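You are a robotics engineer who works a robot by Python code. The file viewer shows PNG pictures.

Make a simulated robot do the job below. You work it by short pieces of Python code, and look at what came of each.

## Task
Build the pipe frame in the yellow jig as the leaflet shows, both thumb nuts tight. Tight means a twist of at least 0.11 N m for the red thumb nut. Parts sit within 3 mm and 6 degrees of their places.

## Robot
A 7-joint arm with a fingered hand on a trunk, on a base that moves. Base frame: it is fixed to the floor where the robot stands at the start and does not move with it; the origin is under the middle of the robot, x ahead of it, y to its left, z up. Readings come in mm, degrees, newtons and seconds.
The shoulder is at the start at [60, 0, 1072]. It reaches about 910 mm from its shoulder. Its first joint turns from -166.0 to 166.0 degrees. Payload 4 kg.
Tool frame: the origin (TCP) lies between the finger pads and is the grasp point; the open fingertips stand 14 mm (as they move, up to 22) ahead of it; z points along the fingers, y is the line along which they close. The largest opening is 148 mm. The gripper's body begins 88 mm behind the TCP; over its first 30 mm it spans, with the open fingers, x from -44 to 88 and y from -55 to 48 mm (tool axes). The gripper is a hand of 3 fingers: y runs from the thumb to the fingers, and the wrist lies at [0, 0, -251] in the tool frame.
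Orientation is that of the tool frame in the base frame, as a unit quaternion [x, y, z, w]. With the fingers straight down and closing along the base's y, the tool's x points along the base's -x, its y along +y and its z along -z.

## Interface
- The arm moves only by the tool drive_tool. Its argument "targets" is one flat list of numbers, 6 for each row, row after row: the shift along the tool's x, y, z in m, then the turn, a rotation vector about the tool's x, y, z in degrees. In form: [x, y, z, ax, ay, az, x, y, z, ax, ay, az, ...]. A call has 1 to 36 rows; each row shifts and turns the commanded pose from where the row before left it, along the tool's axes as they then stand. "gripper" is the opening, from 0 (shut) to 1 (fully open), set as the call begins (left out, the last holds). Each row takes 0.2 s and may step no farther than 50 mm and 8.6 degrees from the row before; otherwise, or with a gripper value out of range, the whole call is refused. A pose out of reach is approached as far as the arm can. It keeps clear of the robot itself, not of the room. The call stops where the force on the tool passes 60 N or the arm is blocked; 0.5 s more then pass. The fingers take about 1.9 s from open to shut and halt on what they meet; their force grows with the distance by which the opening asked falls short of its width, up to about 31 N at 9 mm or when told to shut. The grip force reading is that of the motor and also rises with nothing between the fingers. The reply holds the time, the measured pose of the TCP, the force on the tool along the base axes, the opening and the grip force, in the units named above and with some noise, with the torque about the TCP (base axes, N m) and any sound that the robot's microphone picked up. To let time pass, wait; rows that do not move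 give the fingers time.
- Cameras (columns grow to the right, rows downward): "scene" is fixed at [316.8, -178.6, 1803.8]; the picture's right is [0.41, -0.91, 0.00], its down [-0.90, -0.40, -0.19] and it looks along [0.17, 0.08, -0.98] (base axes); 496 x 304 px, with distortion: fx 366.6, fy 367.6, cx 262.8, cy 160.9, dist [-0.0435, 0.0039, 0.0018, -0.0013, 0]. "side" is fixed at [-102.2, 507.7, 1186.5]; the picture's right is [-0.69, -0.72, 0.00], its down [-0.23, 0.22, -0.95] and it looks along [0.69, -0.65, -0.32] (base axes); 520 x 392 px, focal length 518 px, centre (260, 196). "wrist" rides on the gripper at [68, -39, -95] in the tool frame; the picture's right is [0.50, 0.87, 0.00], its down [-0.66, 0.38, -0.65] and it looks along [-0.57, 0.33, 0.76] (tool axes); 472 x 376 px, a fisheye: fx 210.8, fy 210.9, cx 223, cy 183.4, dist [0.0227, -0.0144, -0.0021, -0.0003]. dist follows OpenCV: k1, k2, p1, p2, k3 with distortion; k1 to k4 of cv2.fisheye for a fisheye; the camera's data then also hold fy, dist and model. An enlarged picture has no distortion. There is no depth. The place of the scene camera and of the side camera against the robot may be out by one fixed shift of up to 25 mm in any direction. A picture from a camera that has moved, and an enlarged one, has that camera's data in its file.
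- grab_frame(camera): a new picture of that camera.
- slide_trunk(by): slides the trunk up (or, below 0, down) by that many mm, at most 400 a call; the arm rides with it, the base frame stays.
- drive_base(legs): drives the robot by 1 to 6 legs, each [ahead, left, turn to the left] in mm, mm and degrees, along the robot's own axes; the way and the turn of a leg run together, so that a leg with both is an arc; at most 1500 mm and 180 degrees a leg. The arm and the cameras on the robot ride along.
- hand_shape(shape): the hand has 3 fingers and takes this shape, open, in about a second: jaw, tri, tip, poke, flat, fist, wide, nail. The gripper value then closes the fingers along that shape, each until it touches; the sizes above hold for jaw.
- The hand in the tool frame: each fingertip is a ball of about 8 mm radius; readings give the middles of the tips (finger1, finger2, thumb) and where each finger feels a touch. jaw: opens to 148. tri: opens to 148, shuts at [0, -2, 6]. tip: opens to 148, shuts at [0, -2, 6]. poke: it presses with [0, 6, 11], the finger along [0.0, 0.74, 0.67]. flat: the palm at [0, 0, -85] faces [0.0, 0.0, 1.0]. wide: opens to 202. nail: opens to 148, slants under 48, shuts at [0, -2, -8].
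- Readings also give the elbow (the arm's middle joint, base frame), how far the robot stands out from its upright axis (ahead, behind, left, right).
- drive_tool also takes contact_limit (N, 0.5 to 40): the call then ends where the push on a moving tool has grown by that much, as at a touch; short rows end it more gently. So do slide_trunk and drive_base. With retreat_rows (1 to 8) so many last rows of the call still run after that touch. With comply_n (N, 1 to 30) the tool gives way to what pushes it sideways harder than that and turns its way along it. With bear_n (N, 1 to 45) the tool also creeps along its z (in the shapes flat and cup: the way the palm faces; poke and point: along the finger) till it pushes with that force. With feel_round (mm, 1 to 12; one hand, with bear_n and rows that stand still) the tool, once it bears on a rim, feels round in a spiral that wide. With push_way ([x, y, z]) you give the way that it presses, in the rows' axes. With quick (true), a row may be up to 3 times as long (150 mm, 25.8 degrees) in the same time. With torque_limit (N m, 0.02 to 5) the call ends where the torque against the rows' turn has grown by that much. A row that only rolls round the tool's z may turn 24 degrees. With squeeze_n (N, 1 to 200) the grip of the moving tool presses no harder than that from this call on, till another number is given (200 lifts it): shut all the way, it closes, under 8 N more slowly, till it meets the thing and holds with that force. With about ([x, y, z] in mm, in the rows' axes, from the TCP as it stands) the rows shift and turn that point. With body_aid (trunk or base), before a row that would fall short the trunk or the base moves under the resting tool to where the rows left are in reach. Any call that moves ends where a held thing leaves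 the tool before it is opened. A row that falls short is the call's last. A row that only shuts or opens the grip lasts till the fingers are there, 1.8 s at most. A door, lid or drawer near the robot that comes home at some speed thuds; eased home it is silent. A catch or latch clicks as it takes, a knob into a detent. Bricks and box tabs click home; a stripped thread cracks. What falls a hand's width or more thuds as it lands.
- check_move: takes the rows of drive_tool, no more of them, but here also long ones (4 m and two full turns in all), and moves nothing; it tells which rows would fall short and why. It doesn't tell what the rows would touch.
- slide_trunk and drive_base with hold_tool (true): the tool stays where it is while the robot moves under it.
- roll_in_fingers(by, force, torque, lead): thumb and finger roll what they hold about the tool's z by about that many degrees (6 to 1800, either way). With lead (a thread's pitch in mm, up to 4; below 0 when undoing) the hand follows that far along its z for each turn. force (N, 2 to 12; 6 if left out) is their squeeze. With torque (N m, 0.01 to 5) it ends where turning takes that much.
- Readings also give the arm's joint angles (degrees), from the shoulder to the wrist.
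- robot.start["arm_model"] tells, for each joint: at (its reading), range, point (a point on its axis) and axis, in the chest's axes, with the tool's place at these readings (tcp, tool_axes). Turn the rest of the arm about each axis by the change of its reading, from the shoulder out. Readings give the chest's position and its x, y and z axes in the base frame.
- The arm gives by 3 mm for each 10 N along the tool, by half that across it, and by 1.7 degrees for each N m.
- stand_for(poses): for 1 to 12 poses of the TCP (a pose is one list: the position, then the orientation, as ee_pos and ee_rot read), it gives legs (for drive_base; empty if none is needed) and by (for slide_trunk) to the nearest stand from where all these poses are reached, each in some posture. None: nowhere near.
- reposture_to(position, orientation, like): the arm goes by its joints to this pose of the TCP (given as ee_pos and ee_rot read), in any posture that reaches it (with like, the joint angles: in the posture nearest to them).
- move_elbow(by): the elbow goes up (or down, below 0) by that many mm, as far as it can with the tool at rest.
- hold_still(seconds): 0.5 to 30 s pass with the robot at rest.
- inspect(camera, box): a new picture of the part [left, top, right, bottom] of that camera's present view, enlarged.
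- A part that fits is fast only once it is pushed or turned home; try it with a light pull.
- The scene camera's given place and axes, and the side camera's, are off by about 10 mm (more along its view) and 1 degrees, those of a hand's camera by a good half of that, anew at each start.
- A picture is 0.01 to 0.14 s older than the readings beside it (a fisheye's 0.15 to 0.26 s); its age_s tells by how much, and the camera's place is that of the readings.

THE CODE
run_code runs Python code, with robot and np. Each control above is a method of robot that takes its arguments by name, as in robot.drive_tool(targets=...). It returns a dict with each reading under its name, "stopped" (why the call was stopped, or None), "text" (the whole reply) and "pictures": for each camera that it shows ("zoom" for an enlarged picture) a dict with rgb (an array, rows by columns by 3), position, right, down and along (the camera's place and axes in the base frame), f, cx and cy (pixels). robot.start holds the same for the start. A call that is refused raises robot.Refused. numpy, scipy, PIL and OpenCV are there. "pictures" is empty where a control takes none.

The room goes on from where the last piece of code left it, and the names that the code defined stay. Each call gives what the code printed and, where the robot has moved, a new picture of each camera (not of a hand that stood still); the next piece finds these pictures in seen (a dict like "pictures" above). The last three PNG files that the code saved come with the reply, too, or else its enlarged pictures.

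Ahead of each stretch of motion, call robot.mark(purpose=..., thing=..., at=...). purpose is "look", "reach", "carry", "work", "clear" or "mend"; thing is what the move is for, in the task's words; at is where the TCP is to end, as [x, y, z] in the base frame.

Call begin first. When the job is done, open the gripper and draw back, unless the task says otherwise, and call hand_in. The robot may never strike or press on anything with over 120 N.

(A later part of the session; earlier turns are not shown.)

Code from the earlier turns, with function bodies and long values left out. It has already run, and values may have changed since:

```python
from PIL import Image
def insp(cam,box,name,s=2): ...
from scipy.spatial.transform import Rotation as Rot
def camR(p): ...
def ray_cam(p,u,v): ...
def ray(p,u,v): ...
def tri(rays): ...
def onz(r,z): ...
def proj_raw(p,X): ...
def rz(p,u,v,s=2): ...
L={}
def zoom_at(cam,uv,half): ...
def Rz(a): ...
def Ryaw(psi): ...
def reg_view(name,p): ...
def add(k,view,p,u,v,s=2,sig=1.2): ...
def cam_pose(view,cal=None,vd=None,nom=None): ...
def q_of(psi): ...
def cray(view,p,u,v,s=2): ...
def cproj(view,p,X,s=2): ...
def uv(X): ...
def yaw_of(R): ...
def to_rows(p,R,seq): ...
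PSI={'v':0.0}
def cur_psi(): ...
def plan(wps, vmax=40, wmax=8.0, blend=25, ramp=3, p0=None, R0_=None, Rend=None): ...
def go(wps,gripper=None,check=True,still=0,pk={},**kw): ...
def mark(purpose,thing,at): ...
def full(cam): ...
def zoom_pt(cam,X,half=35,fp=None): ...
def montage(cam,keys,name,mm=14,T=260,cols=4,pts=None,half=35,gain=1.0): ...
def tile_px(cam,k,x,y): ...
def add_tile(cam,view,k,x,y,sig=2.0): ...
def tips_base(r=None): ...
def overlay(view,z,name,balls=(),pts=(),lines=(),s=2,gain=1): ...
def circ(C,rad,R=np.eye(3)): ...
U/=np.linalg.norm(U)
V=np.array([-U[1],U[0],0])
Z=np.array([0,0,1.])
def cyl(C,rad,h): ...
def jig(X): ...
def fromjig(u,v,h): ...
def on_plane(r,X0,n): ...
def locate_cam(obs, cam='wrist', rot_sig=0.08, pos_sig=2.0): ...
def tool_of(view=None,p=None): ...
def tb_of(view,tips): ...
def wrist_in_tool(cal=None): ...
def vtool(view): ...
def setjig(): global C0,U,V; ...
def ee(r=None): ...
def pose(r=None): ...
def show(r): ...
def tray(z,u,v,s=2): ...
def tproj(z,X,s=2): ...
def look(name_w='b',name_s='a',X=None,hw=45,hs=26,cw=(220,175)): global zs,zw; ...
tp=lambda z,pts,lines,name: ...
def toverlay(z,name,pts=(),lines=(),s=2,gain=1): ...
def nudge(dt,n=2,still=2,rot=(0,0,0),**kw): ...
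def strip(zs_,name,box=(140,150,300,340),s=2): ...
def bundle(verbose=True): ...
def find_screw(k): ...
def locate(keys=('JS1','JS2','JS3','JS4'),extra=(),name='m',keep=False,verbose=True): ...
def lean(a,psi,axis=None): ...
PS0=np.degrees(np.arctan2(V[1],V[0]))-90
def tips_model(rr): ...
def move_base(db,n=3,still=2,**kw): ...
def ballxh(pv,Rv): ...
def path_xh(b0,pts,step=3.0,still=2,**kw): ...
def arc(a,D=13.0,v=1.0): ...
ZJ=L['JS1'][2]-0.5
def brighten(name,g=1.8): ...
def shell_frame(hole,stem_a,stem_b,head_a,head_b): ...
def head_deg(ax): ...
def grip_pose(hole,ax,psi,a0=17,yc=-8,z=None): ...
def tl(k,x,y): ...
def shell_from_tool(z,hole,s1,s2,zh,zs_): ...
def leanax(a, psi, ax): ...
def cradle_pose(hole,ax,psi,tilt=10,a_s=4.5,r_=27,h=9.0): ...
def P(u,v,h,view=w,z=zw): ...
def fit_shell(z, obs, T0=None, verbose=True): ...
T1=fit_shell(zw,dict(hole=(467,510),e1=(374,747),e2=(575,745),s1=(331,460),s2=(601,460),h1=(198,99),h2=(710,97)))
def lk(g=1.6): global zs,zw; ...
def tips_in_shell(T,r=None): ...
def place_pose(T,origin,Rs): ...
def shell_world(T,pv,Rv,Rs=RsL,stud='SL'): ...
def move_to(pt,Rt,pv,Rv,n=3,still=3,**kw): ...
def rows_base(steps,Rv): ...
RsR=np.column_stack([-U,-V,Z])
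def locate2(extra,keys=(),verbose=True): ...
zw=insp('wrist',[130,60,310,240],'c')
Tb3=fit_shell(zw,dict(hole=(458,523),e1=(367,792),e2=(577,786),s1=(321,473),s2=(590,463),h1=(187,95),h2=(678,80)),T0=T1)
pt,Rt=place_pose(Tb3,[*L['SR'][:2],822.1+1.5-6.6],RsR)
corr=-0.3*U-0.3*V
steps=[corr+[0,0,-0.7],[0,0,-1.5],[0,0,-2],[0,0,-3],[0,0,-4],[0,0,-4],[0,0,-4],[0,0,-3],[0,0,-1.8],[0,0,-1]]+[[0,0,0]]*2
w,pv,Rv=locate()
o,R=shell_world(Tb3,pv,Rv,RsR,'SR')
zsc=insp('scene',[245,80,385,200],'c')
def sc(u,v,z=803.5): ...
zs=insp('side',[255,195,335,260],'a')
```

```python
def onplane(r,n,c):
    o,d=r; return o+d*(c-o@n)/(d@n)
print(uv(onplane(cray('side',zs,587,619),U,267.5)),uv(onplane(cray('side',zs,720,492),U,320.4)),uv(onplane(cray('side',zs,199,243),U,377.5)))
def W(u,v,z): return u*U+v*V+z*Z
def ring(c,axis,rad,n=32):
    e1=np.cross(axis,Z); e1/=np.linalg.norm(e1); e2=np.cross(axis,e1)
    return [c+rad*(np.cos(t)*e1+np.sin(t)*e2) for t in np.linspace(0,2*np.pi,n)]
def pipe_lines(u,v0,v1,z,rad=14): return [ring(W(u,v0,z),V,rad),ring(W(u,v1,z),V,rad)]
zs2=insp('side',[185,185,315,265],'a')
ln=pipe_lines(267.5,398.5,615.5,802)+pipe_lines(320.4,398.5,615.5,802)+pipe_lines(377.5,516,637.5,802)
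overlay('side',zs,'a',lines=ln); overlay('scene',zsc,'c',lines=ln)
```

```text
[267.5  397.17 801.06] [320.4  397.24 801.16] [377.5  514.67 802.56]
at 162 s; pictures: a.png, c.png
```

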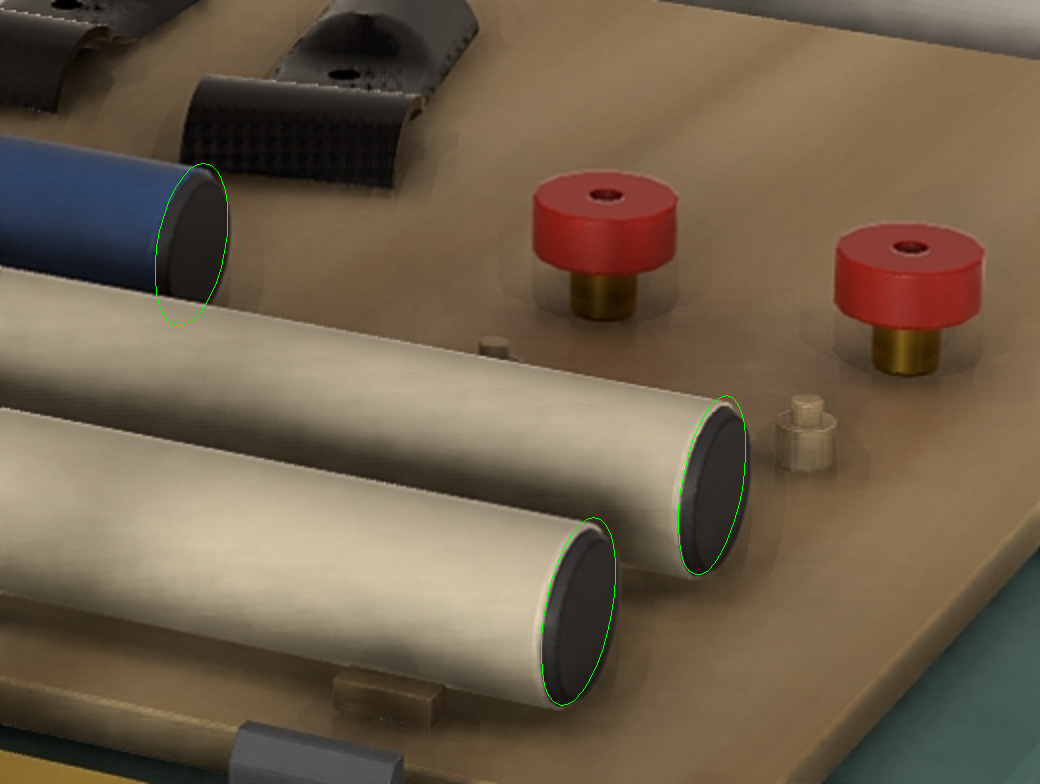

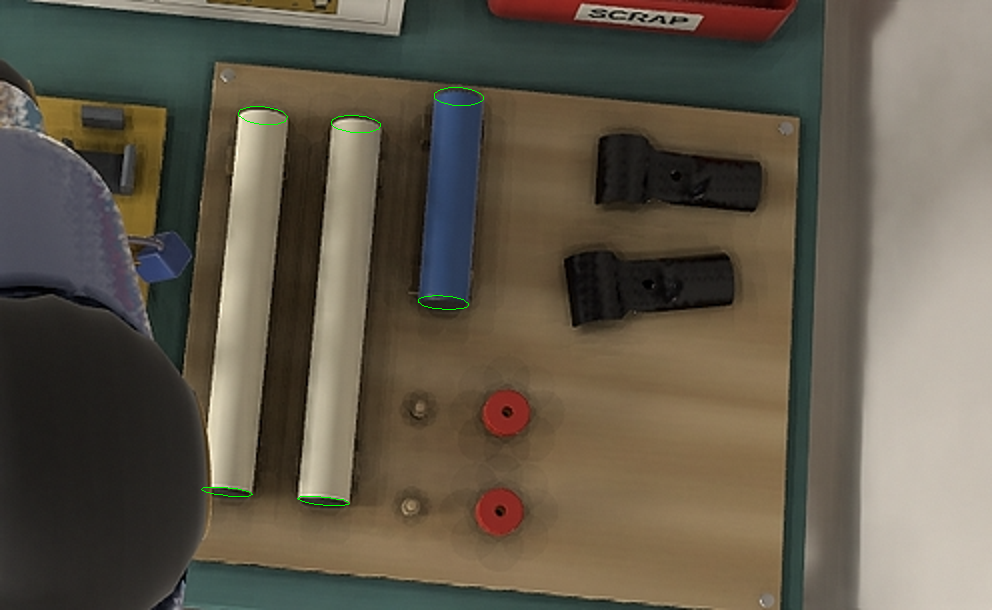

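```python
def fdir(k): return {1:np.array([.866,.5,0]),2:np.array([-.866,.5,0]),3:np.array([0,-1.,0])}[k]
def pipe_pose(c,side,k,psi,tilt,m=7.1,up=2.0):
    # side: base direction of the single finger k; tilt>0: body leans toward the single finger
    R=leanax(tilt,psi,-np.array(side)); assert (R@fdir(k))@side>0.95
    q=fdir(k)*m+[0,0,6-up]; return np.array(c)-R@q,R
PW1=W(267.5,507,801.6); PW2=W(320.4,507,801.6); PB=W(377.5,576.5,801.6)
psi=PS0+150
Gp,Rp=pipe_pose(PW1,-U,2,psi,10); print(Gp,uv(Gp),psi)
p,Rn=pose()
RL=leanax(-6,psi,U)
seq=[(p+[0,0,50],Rn),(Gp+[0,0,50],Rp),(Gp,Rp),(Gp+[0,0,50],Rp),(W(-27,491.6,860),RL),(W(-27,491.6,810),RL)]
print(robot.check_move(targets=[float(x) for x in to_rows(p,Rn,seq)])['text'])
```

```text
[568.64 -93.09 806.77] [273.8  507.   806.77] 79.09675833337974
every row is in reach
fingertips at the last pose, as now bent (base frame): [[440.0, 168.0, 804.0], [450.0, 203.0, 809.0], [480.0, 182.0, 804.0]]
at 162 s; pictures: scene, wrist, side
```

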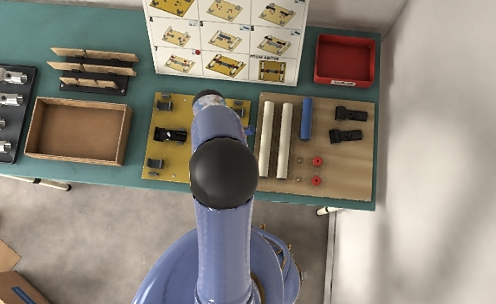

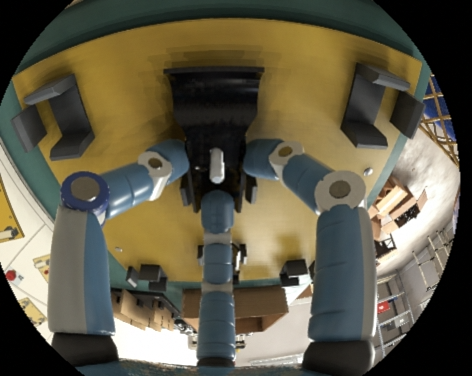

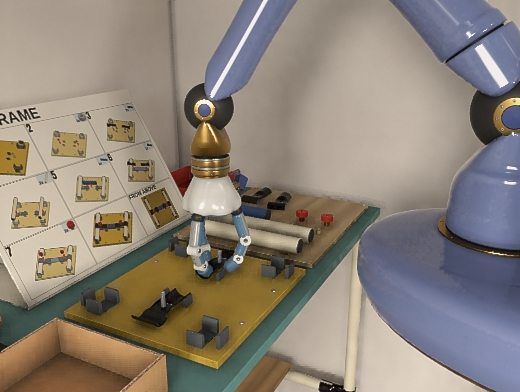

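```python
mark('clear','second lower shell',pv+[0,0,45])
r=show(robot.drive_tool(targets=rows_base([[0,0,-1.3],[0,0,0]],Rv),contact_limit=2.5))
r=show(robot.drive_tool(targets=[0.0]*12,gripper=44/148))
p,_=pose(); PSI['v']=78.0
mark('reach','white pipe',Gp+[0,0,28])
r=go([(p+[0,0,46],78),(Gp+[0,0,48],psi),(Gp+[0,0,28],psi)],gripper=58/148,still=3,pk=dict(vmax=32,blend=18,ramp=3,Rend=Rp))
zs=insp('side',[180,205,300,295],'a')
fp=full('wrist'); Image.fromarray(fp['rgb']).resize((944,752),Image.BICUBIC).save('b.png')
montage('wrist',['BS1','BS3','JS1','JS2','JS3','JS4','SL','SR'],'m',mm=12);
```

```text
t: 162.3 | ee_pos: [508.9, 38.4, 807.3] | force: [-1.0, -0.5, -1.5] | ft_torque: [0.04, 0.04, -0.02] | width: 31.7 | grasp_force: 3.4 | fingertips: [[20.9, 13.0, 5.8], [-16.0, 10.5, 4.2], [0.2, -23.5, 6.0]] | touch: [[18.1, 8.8, 2.2], -, [3.3, -19.8, 4.5]] | joint angles: [-17.7, 37.7, 15.0, 113.9, -12.7, 31.0, -127.3] | CAMTOOL [509.3   38.74 805.62] yaw 77.87 tilt 2.79 | stopped: None
t: 164.0 | ee_pos: [509.0, 38.4, 807.6] | force: [0.0, -0.5, 2.1] | mean force: [-0.39, -0.25, 0.55] | ft_torque: [-0.01, 0.03, 0.02] | width: 43.8 | grasp_force: 0.0 | fingertips: [[26.0, 15.0, 5.8], [-24.6, 13.3, 5.7], [-0.9, -30.1, 6.6]] | touch: [-, [-24.4, 12.2, 15.7], -] | joint angles: [-17.6, 37.6, 15.1, 113.9, -12.6, 31.0, -127.4] | CAMTOOL [509.35  38.71 806.  ] yaw 77.89 tilt 2.84 | stopped: None
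12 rows
t: 166.6 | ee_pos: [567.2, -92.2, 837.2] | force: [0.1, 0.4, -0.1] | mean force: [-0.22, 0.12, -0.06] | ft_torque: [0.03, -0.02, 0.01] | width: 58.0 | grasp_force: 0.1 | fingertips: [[32.2, 17.6, 6.3], [-33.0, 18.3, 6.1], [-0.7, -37.1, 6.0]] | joint angles: [-13.1, 33.0, 5.6, 114.1, -23.1, 35.2, -131.8] | CAMTOOL [567.37 -93.41 834.54] yaw 78.66 tilt 10.00 | stopped: None
at 167 s; pictures: scene, wrist, side, a.png, b.png, m.png
```

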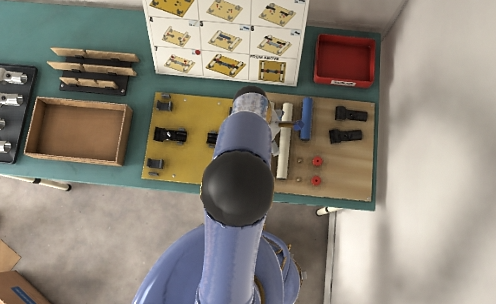

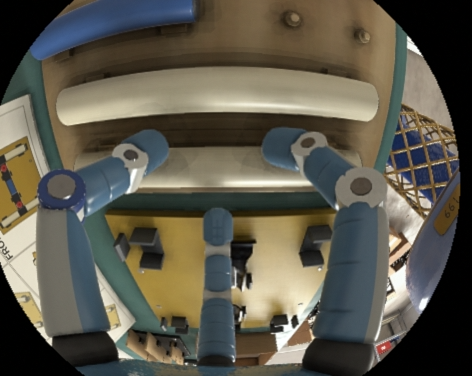

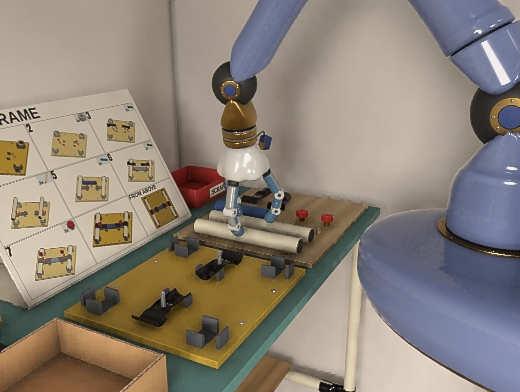

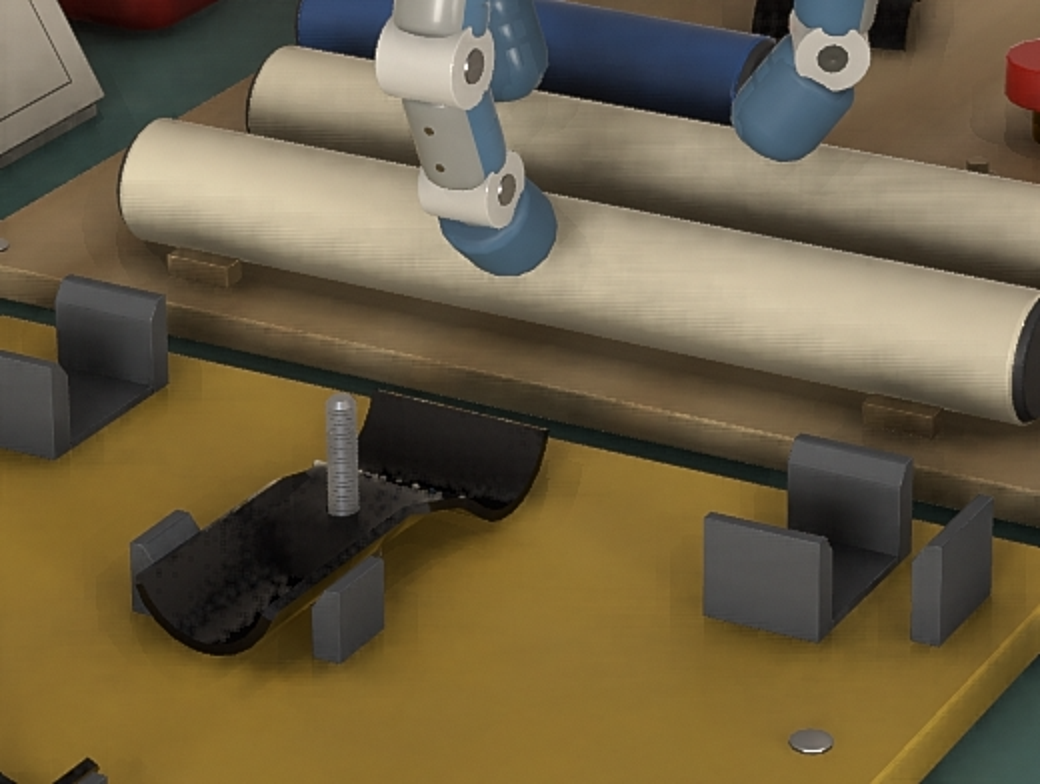

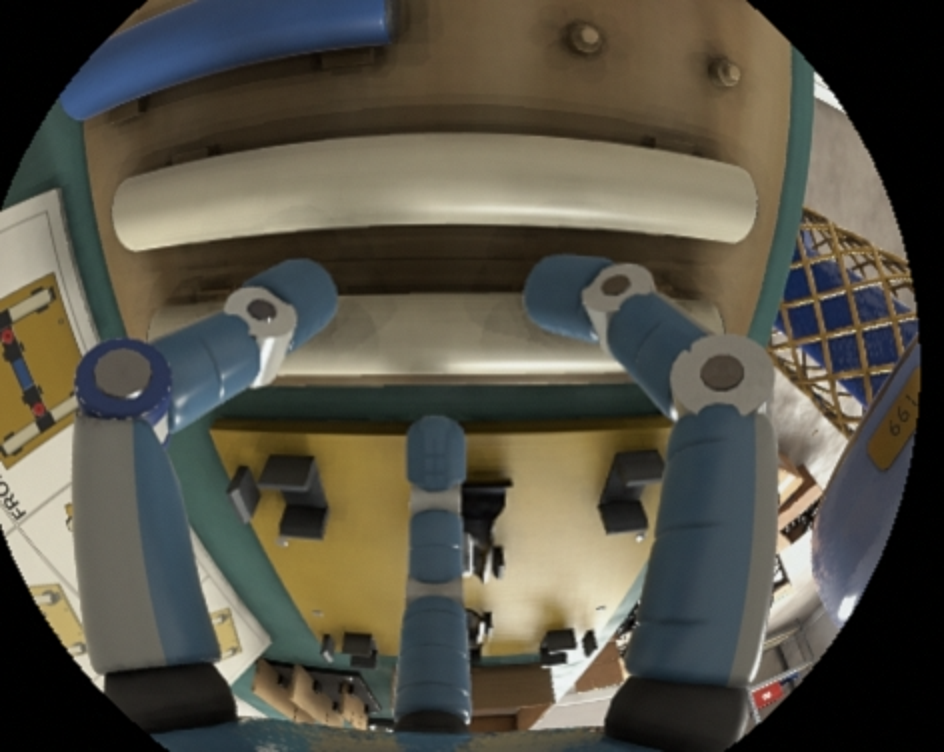

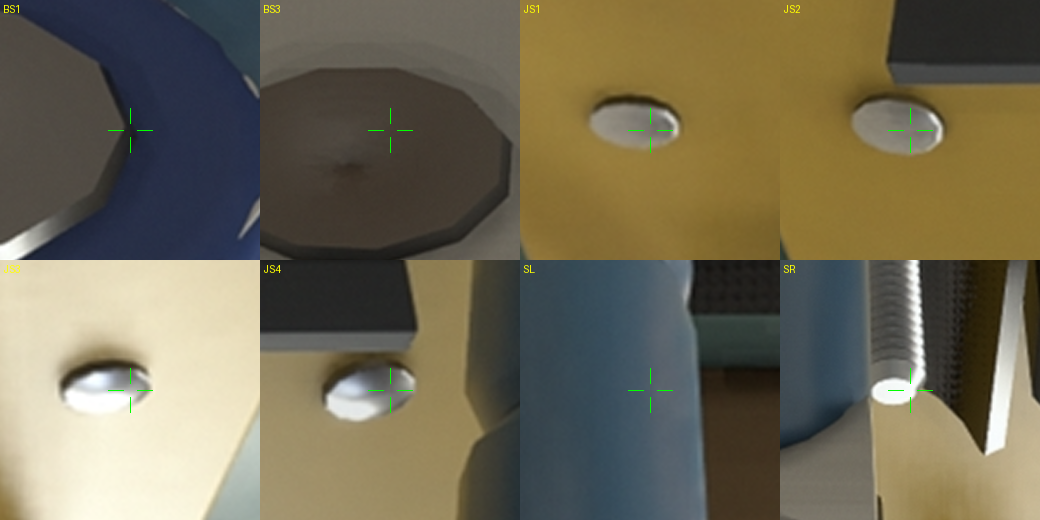

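```python
ex=[tl('JS1',114,123),tl('JS2',118,126),tl('JS3',106,128),tl('JS4',109,132),tl('SR',114,131)]
montage('wrist',['P1','P2'],'m',mm=12,gain=1.5)
w,pv,Rv=locate2(ex); print(uv(pv),uv(Gp))
zw=insp('wrist',[140,50,300,210],'b')
def sil(c,axis,o,L_,rad=14):
    d=(c-o)-((c-o)@axis)*axis; D=np.linalg.norm(d); d/=D; n=np.cross(axis,d); s=rad/D; out=[]
    for sg in (1,-1):
        q=rad*(sg*n*np.sqrt(1-s*s)-d*s); out.append([c+q+axis*t for t in np.linspace(-L_/2,L_/2,23)])
    return out
o_=cam_pose(w)[0]
overlay(w,zw,'b',lines=sil(PW1,V,o_,220)+sil(PW2,V,o_,220))
```

```text
w38 ['JS1', 'JS2', 'JS3', 'JS4', 'SR'] d [-0.61 -1.06  0.18  0.08 -0.05  0.15] cost 1.5 tool [566.61 -94.37 834.81] yaw 78.81
[274.35 504.67 834.81] [273.8  507.   806.77]
at 167 s; pictures: m.png, b.png
```

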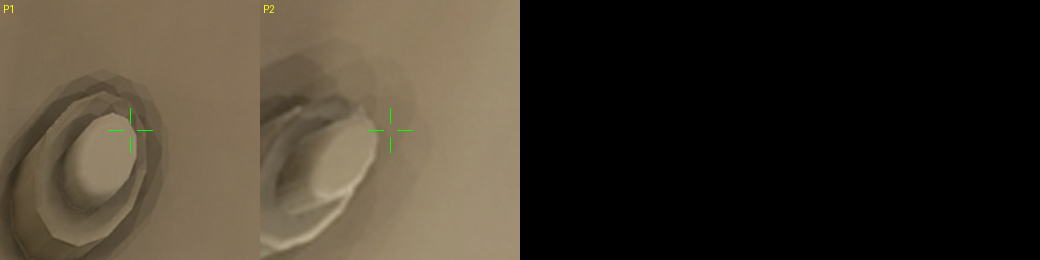

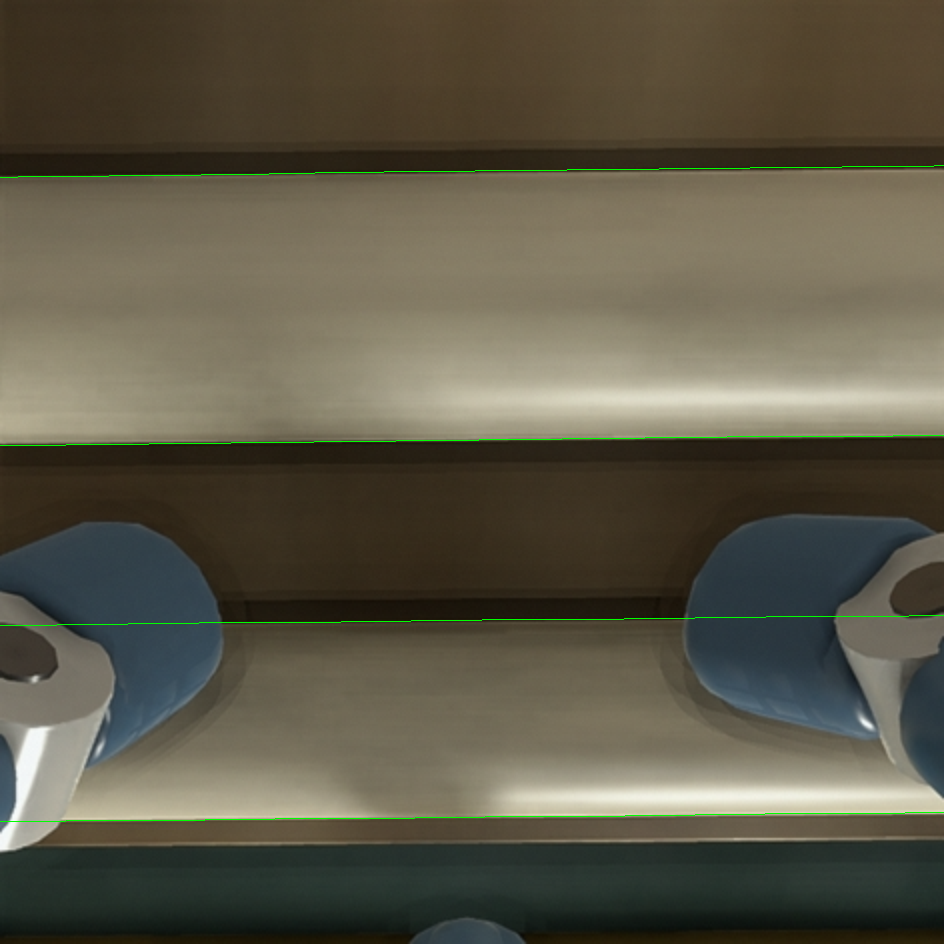

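```python
Gp,Rp=pipe_pose(PW1,-U,2,psi,5.5,up=1.0)
mark('reach','white pipe',Gp)
rv=Rot.from_matrix(Rv.T@Rp).as_rotvec()
seq=[]
for t,tz in [(0.4,0.12),(0.8,0.32),(1,0.55),(1,0.77),(1,0.92),(1,1)]:
    q=pv+(Gp-pv)*t; q[2]=pv[2]+(Gp[2]-pv[2])*tz; seq.append((q,Rv@Rot.from_rotvec(rv*t).as_matrix()))
r=show(robot.drive_tool(targets=[float(x) for x in to_rows(pv,Rv,seq)+[0]*18],contact_limit=3))
zs=insp('side',[205,205,285,265],'a')
montage('wrist',['JS1','JS2','JS3','JS4','SR'],'m',mm=12);
zw=insp('wrist',[140,70,300,230],'b')
```

```text
t: 168.7 | ee_pos: [570.8, -92.8, 807.5] | force: [0.4, -0.5, 0.8] | mean force: [-0.18, 0.32, 0.23] | ft_torque: [0.01, 0.01, 0.01] | width: 58.0 | grasp_force: 0.0 | fingertips: [[32.2, 17.6, 6.3], [-33.0, 18.3, 6.1], [-0.7, -37.1, 6.0]] | joint angles: [-8.7, 37.0, 8.0, 113.5, -21.2, 31.0, -135.7] | CAMTOOL [569.52 -93.17 806.6 ] yaw 79.15 tilt 5.94 | stopped: None
at 169 s; pictures: scene, wrist, side, a.png, m.png, b.png
```

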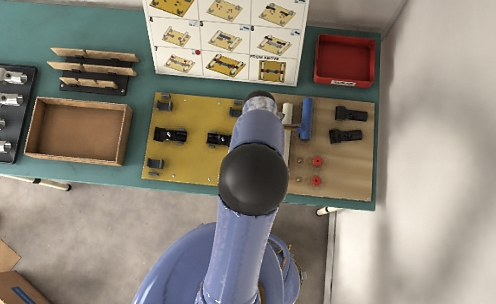

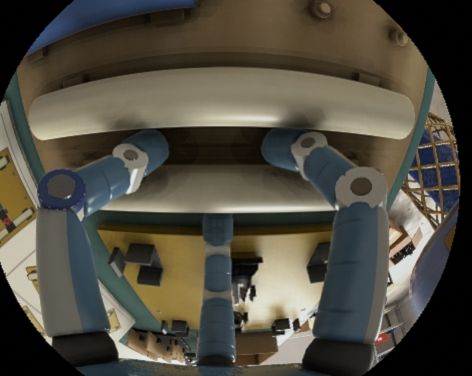

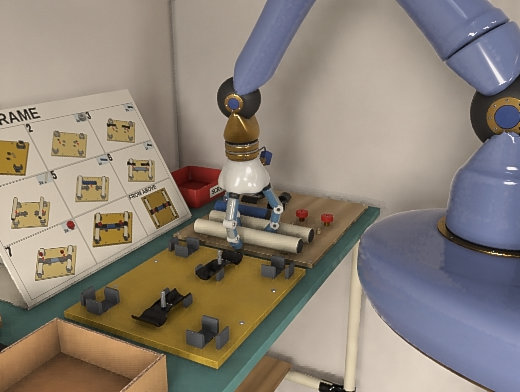

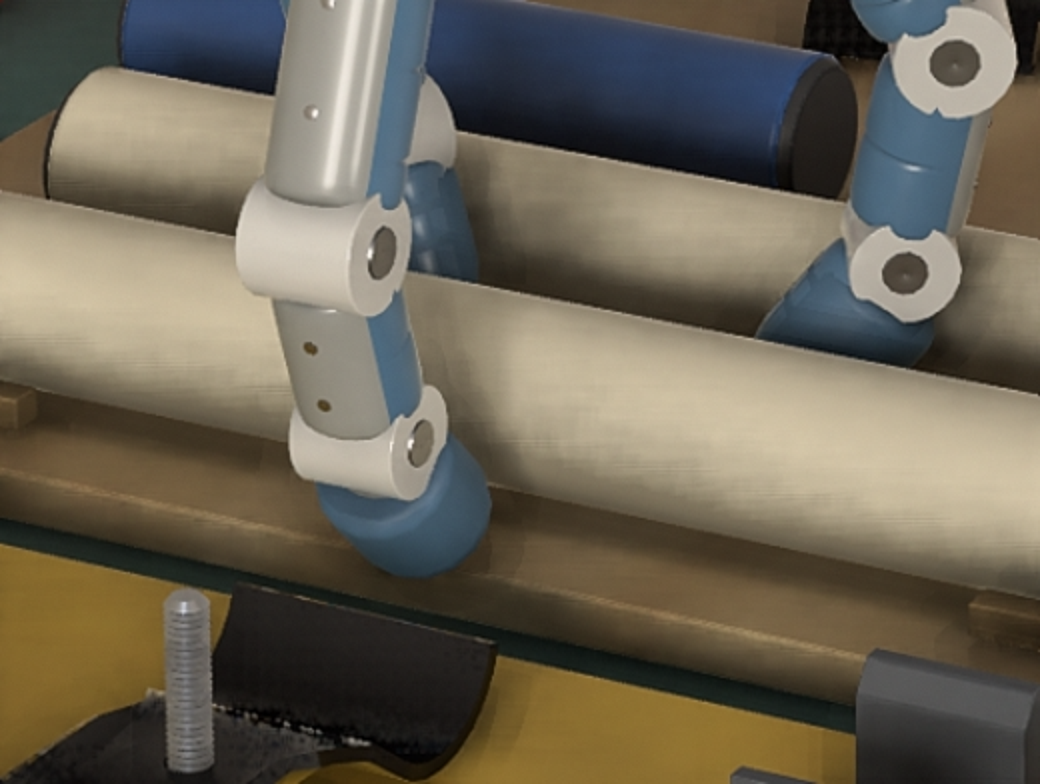

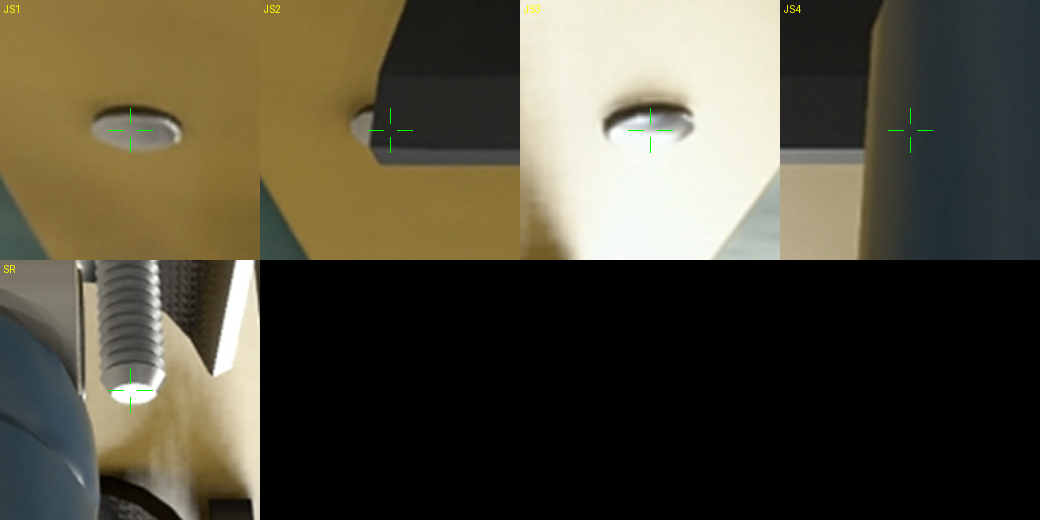

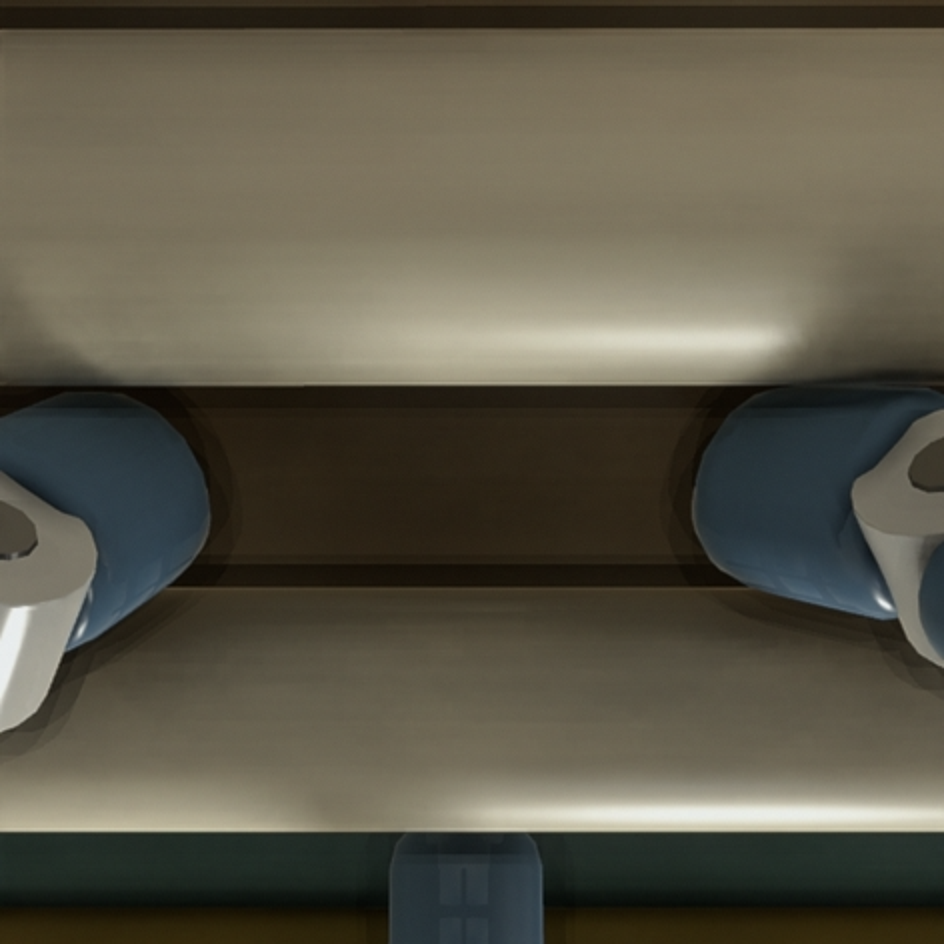

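```python
ex=[tl('JS1',136,130),tl('JS3',129,128),tl('SR',133,133)]
w,pv,Rv=locate2(ex); print(uv(pv),uv(Gp))
r=show(robot.drive_tool(targets=[0.0]*6*3,gripper=28/148,squeeze_n=8))
zs=insp('side',[205,205,285,265],'a')
zw=insp('wrist',[140,70,300,230],'b')
o_=cam_pose(w)[0]
overlay(w,zw,'b',lines=sil(PW1,V,o_,220)+sil(PW2,V,o_,220))
```

```text
w39 ['JS1', 'JS3', 'SR'] d [ 0.52 -0.63 -0.12  0.06 -0.01 -0.02] cost 0.6 tool [569.98 -93.71 806.55] yaw 79.15
[274.83 508.06 806.55] [274.09 507.   807.26]
t: 170.2 | ee_pos: [570.8, -92.8, 807.0] | force: [-0.1, 0.1, 0.1] | mean force: [0.09, 0.29, -0.2] | ft_torque: [-0.02, 0.01, 0.05] | width: 39.5 | grasp_force: 5.6 | fingertips: [[20.1, 10.7, 4.1], [-23.9, 13.6, 4.9], [-0.9, -24.6, 4.6]] | touch: [[13.9, 12.8, 4.6], [-18.3, 11.1, 6.3], [-5.8, -22.0, 3.9]] | joint angles: [-8.8, 37.1, 8.0, 113.5, -21.2, 31.0, -135.6] | CAMTOOL [569.54 -93.19 806.18] yaw 79.13 tilt 5.96 | stopped: None
at 170 s; pictures: scene, wrist, side, a.png, b.png
```

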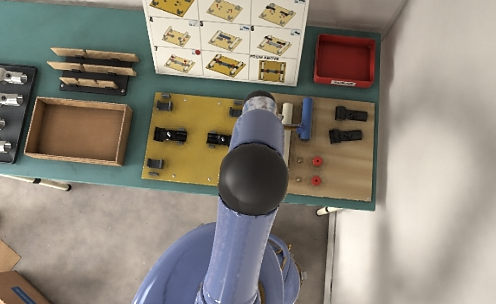

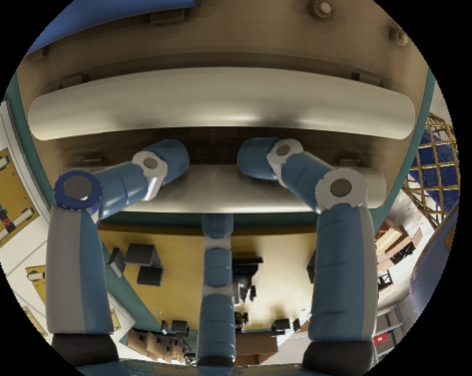

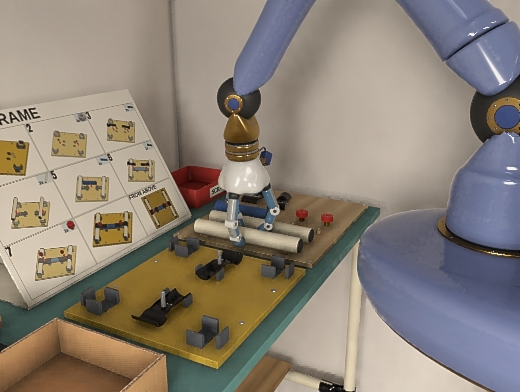

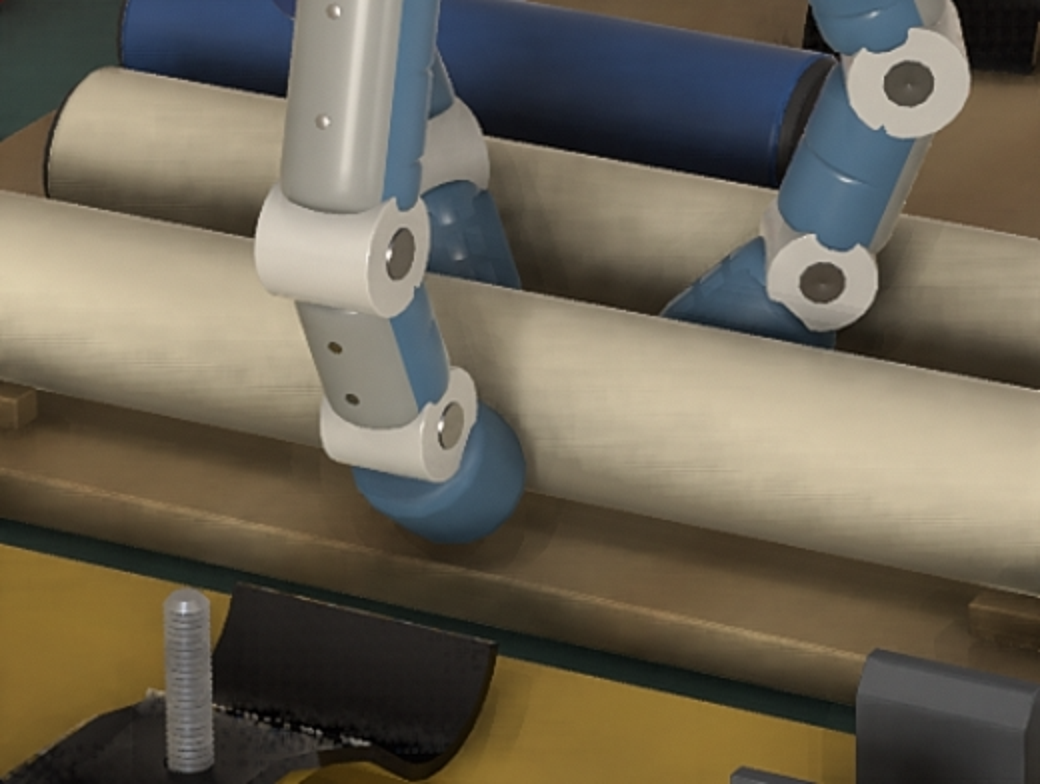

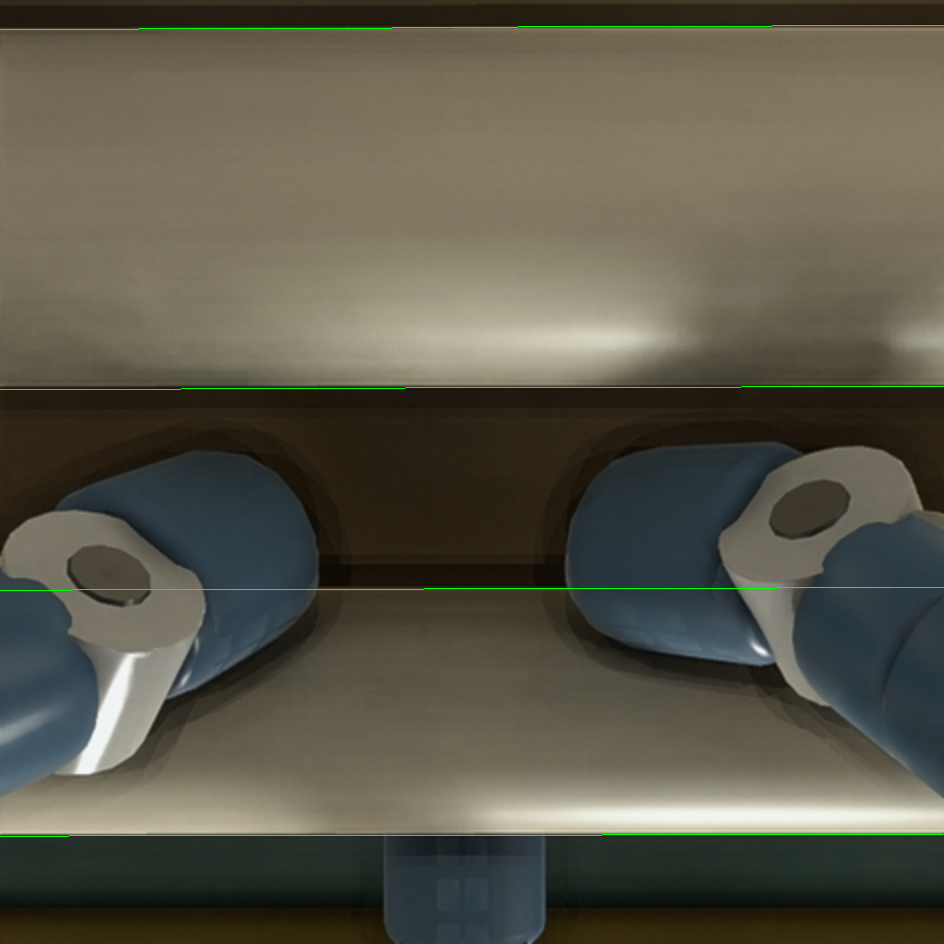

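```python
Cp=Rv.T@(PW1-pv); Ap=Rv.T@V; print(Cp,Ap)
mark('carry','white pipe',pv+[0,0,10])
r=move_base([0,0,10],n=3,still=3)
zs=insp('side',[185,195,315,265],'a')
zw=insp('wrist',[140,70,300,230],'b')
ot=wrist_in_tool()[0]
toverlay(zw,'b',lines=sil(Cp,Ap,ot,220))
```

```text
[-6.22  4.82  4.17] [-0.5  -0.87  0.  ]
t: 171.7 | ee_pos: [569.6, -92.3, 817.9] | force: [0.7, -0.5, -1.8] | mean force: [0.13, 0.2, -1.64] | ft_torque: [0.02, -0.01, -0.01] | width: 37.2 | grasp_force: 8.4 | fingertips: [[19.0, 7.3, 3.2], [-22.3, 14.4, 5.7], [-0.1, -23.1, 4.4]] | touch: [[13.4, 11.4, 4.2], [-18.8, 10.6, 6.0], [-4.7, -20.2, 3.9]] | joint angles: [-8.4, 35.5, 8.6, 113.8, -20.8, 32.2, -135.9] | CAMTOOL [568.44 -91.47 815.09] yaw 79.09 tilt 5.79 | stopped: None
at 172 s; pictures: scene, wrist, side, a.png, b.png
```

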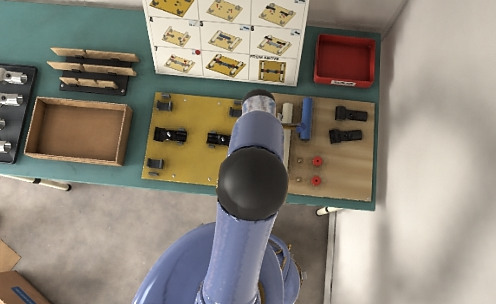

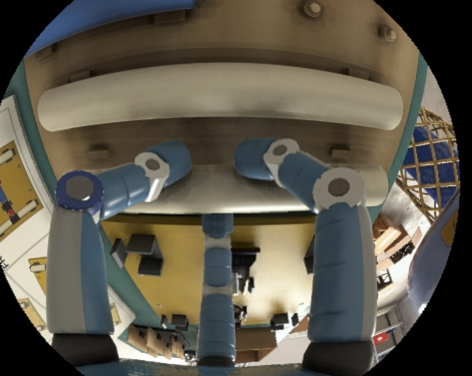

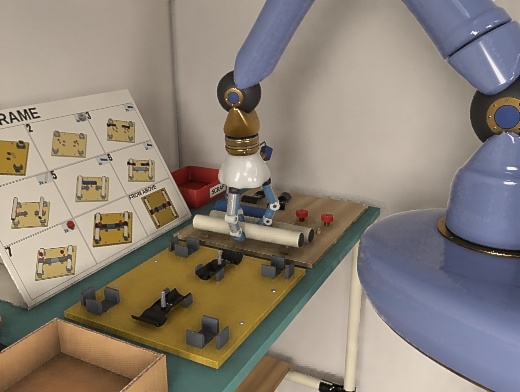

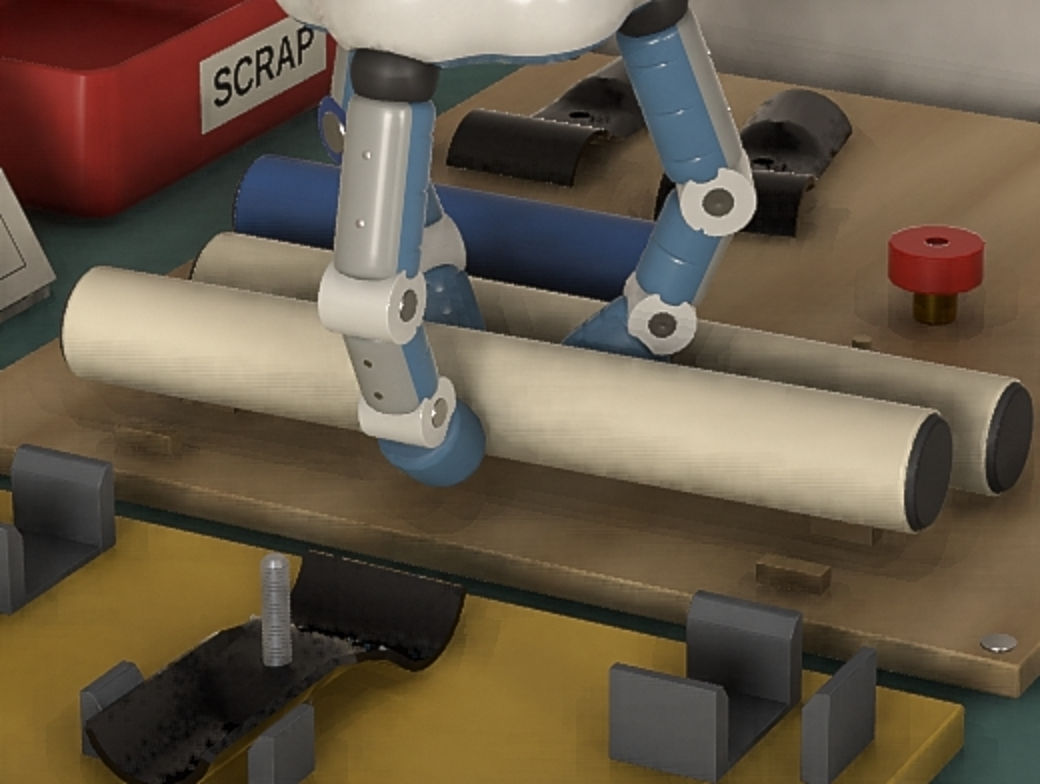

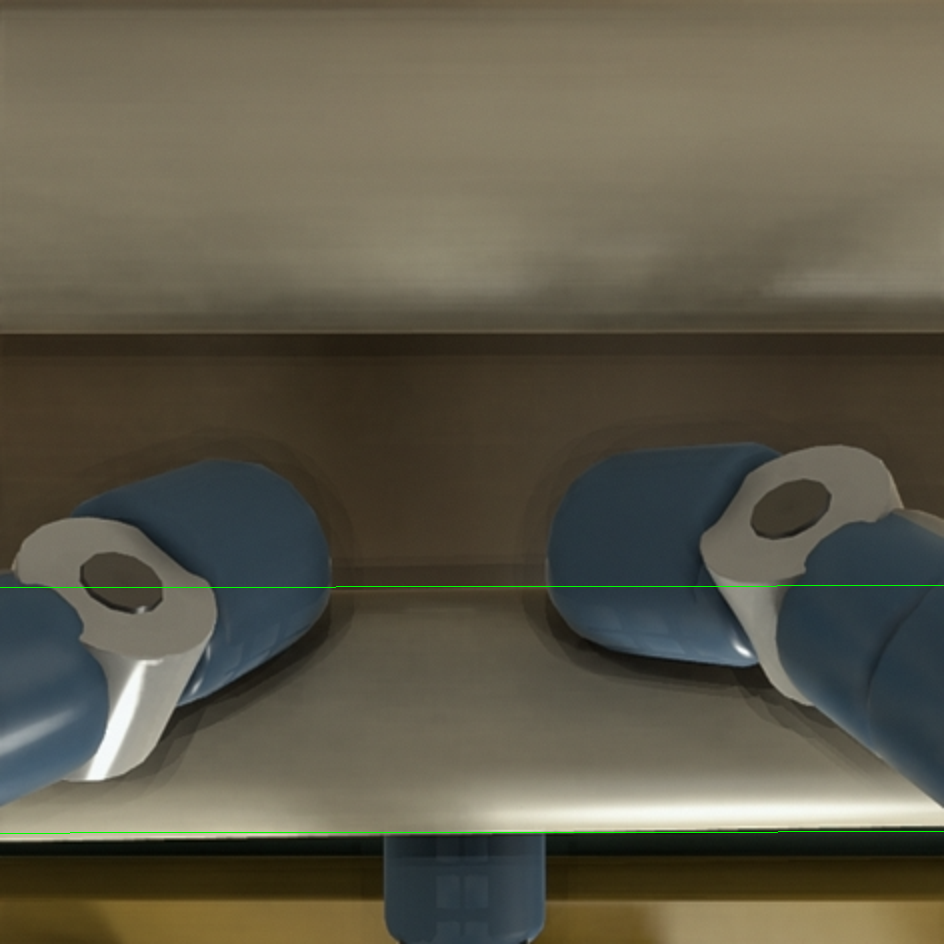

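```python
zw0=zw; zs0=zs
r=show(robot.hold_still(seconds=1.0))
zs=insp('side',[185,195,315,265],'a')
zw=insp('wrist',[140,70,300,230],'b')
toverlay(zw,'b',lines=sil(Cp,Ap,ot,220))
```

```text
t: 172.7 | ee_pos: [569.6, -92.4, 817.9] | force: [-0.7, 0.0, -1.2] | mean force: [0.24, -0.31, -1.64] | ft_torque: [-0.01, -0.01, -0.01] | width: 36.3 | grasp_force: 8.0 | fingertips: [[18.6, 8.5, 4.4], [-24.0, 13.9, 5.9], [0.7, -23.7, 5.3]] | touch: [[14.3, 12.0, 3.9], [-18.6, 11.3, 6.0], [-5.0, -19.8, 3.6]] | joint angles: [-8.4, 35.5, 8.6, 113.8, -20.8, 32.2, -135.9] | CAMTOOL [568.44 -91.47 815.08] yaw 79.09 tilt 5.79 | stopped: None
at 173 s; pictures: scene, wrist, side, a.png, b.png
```

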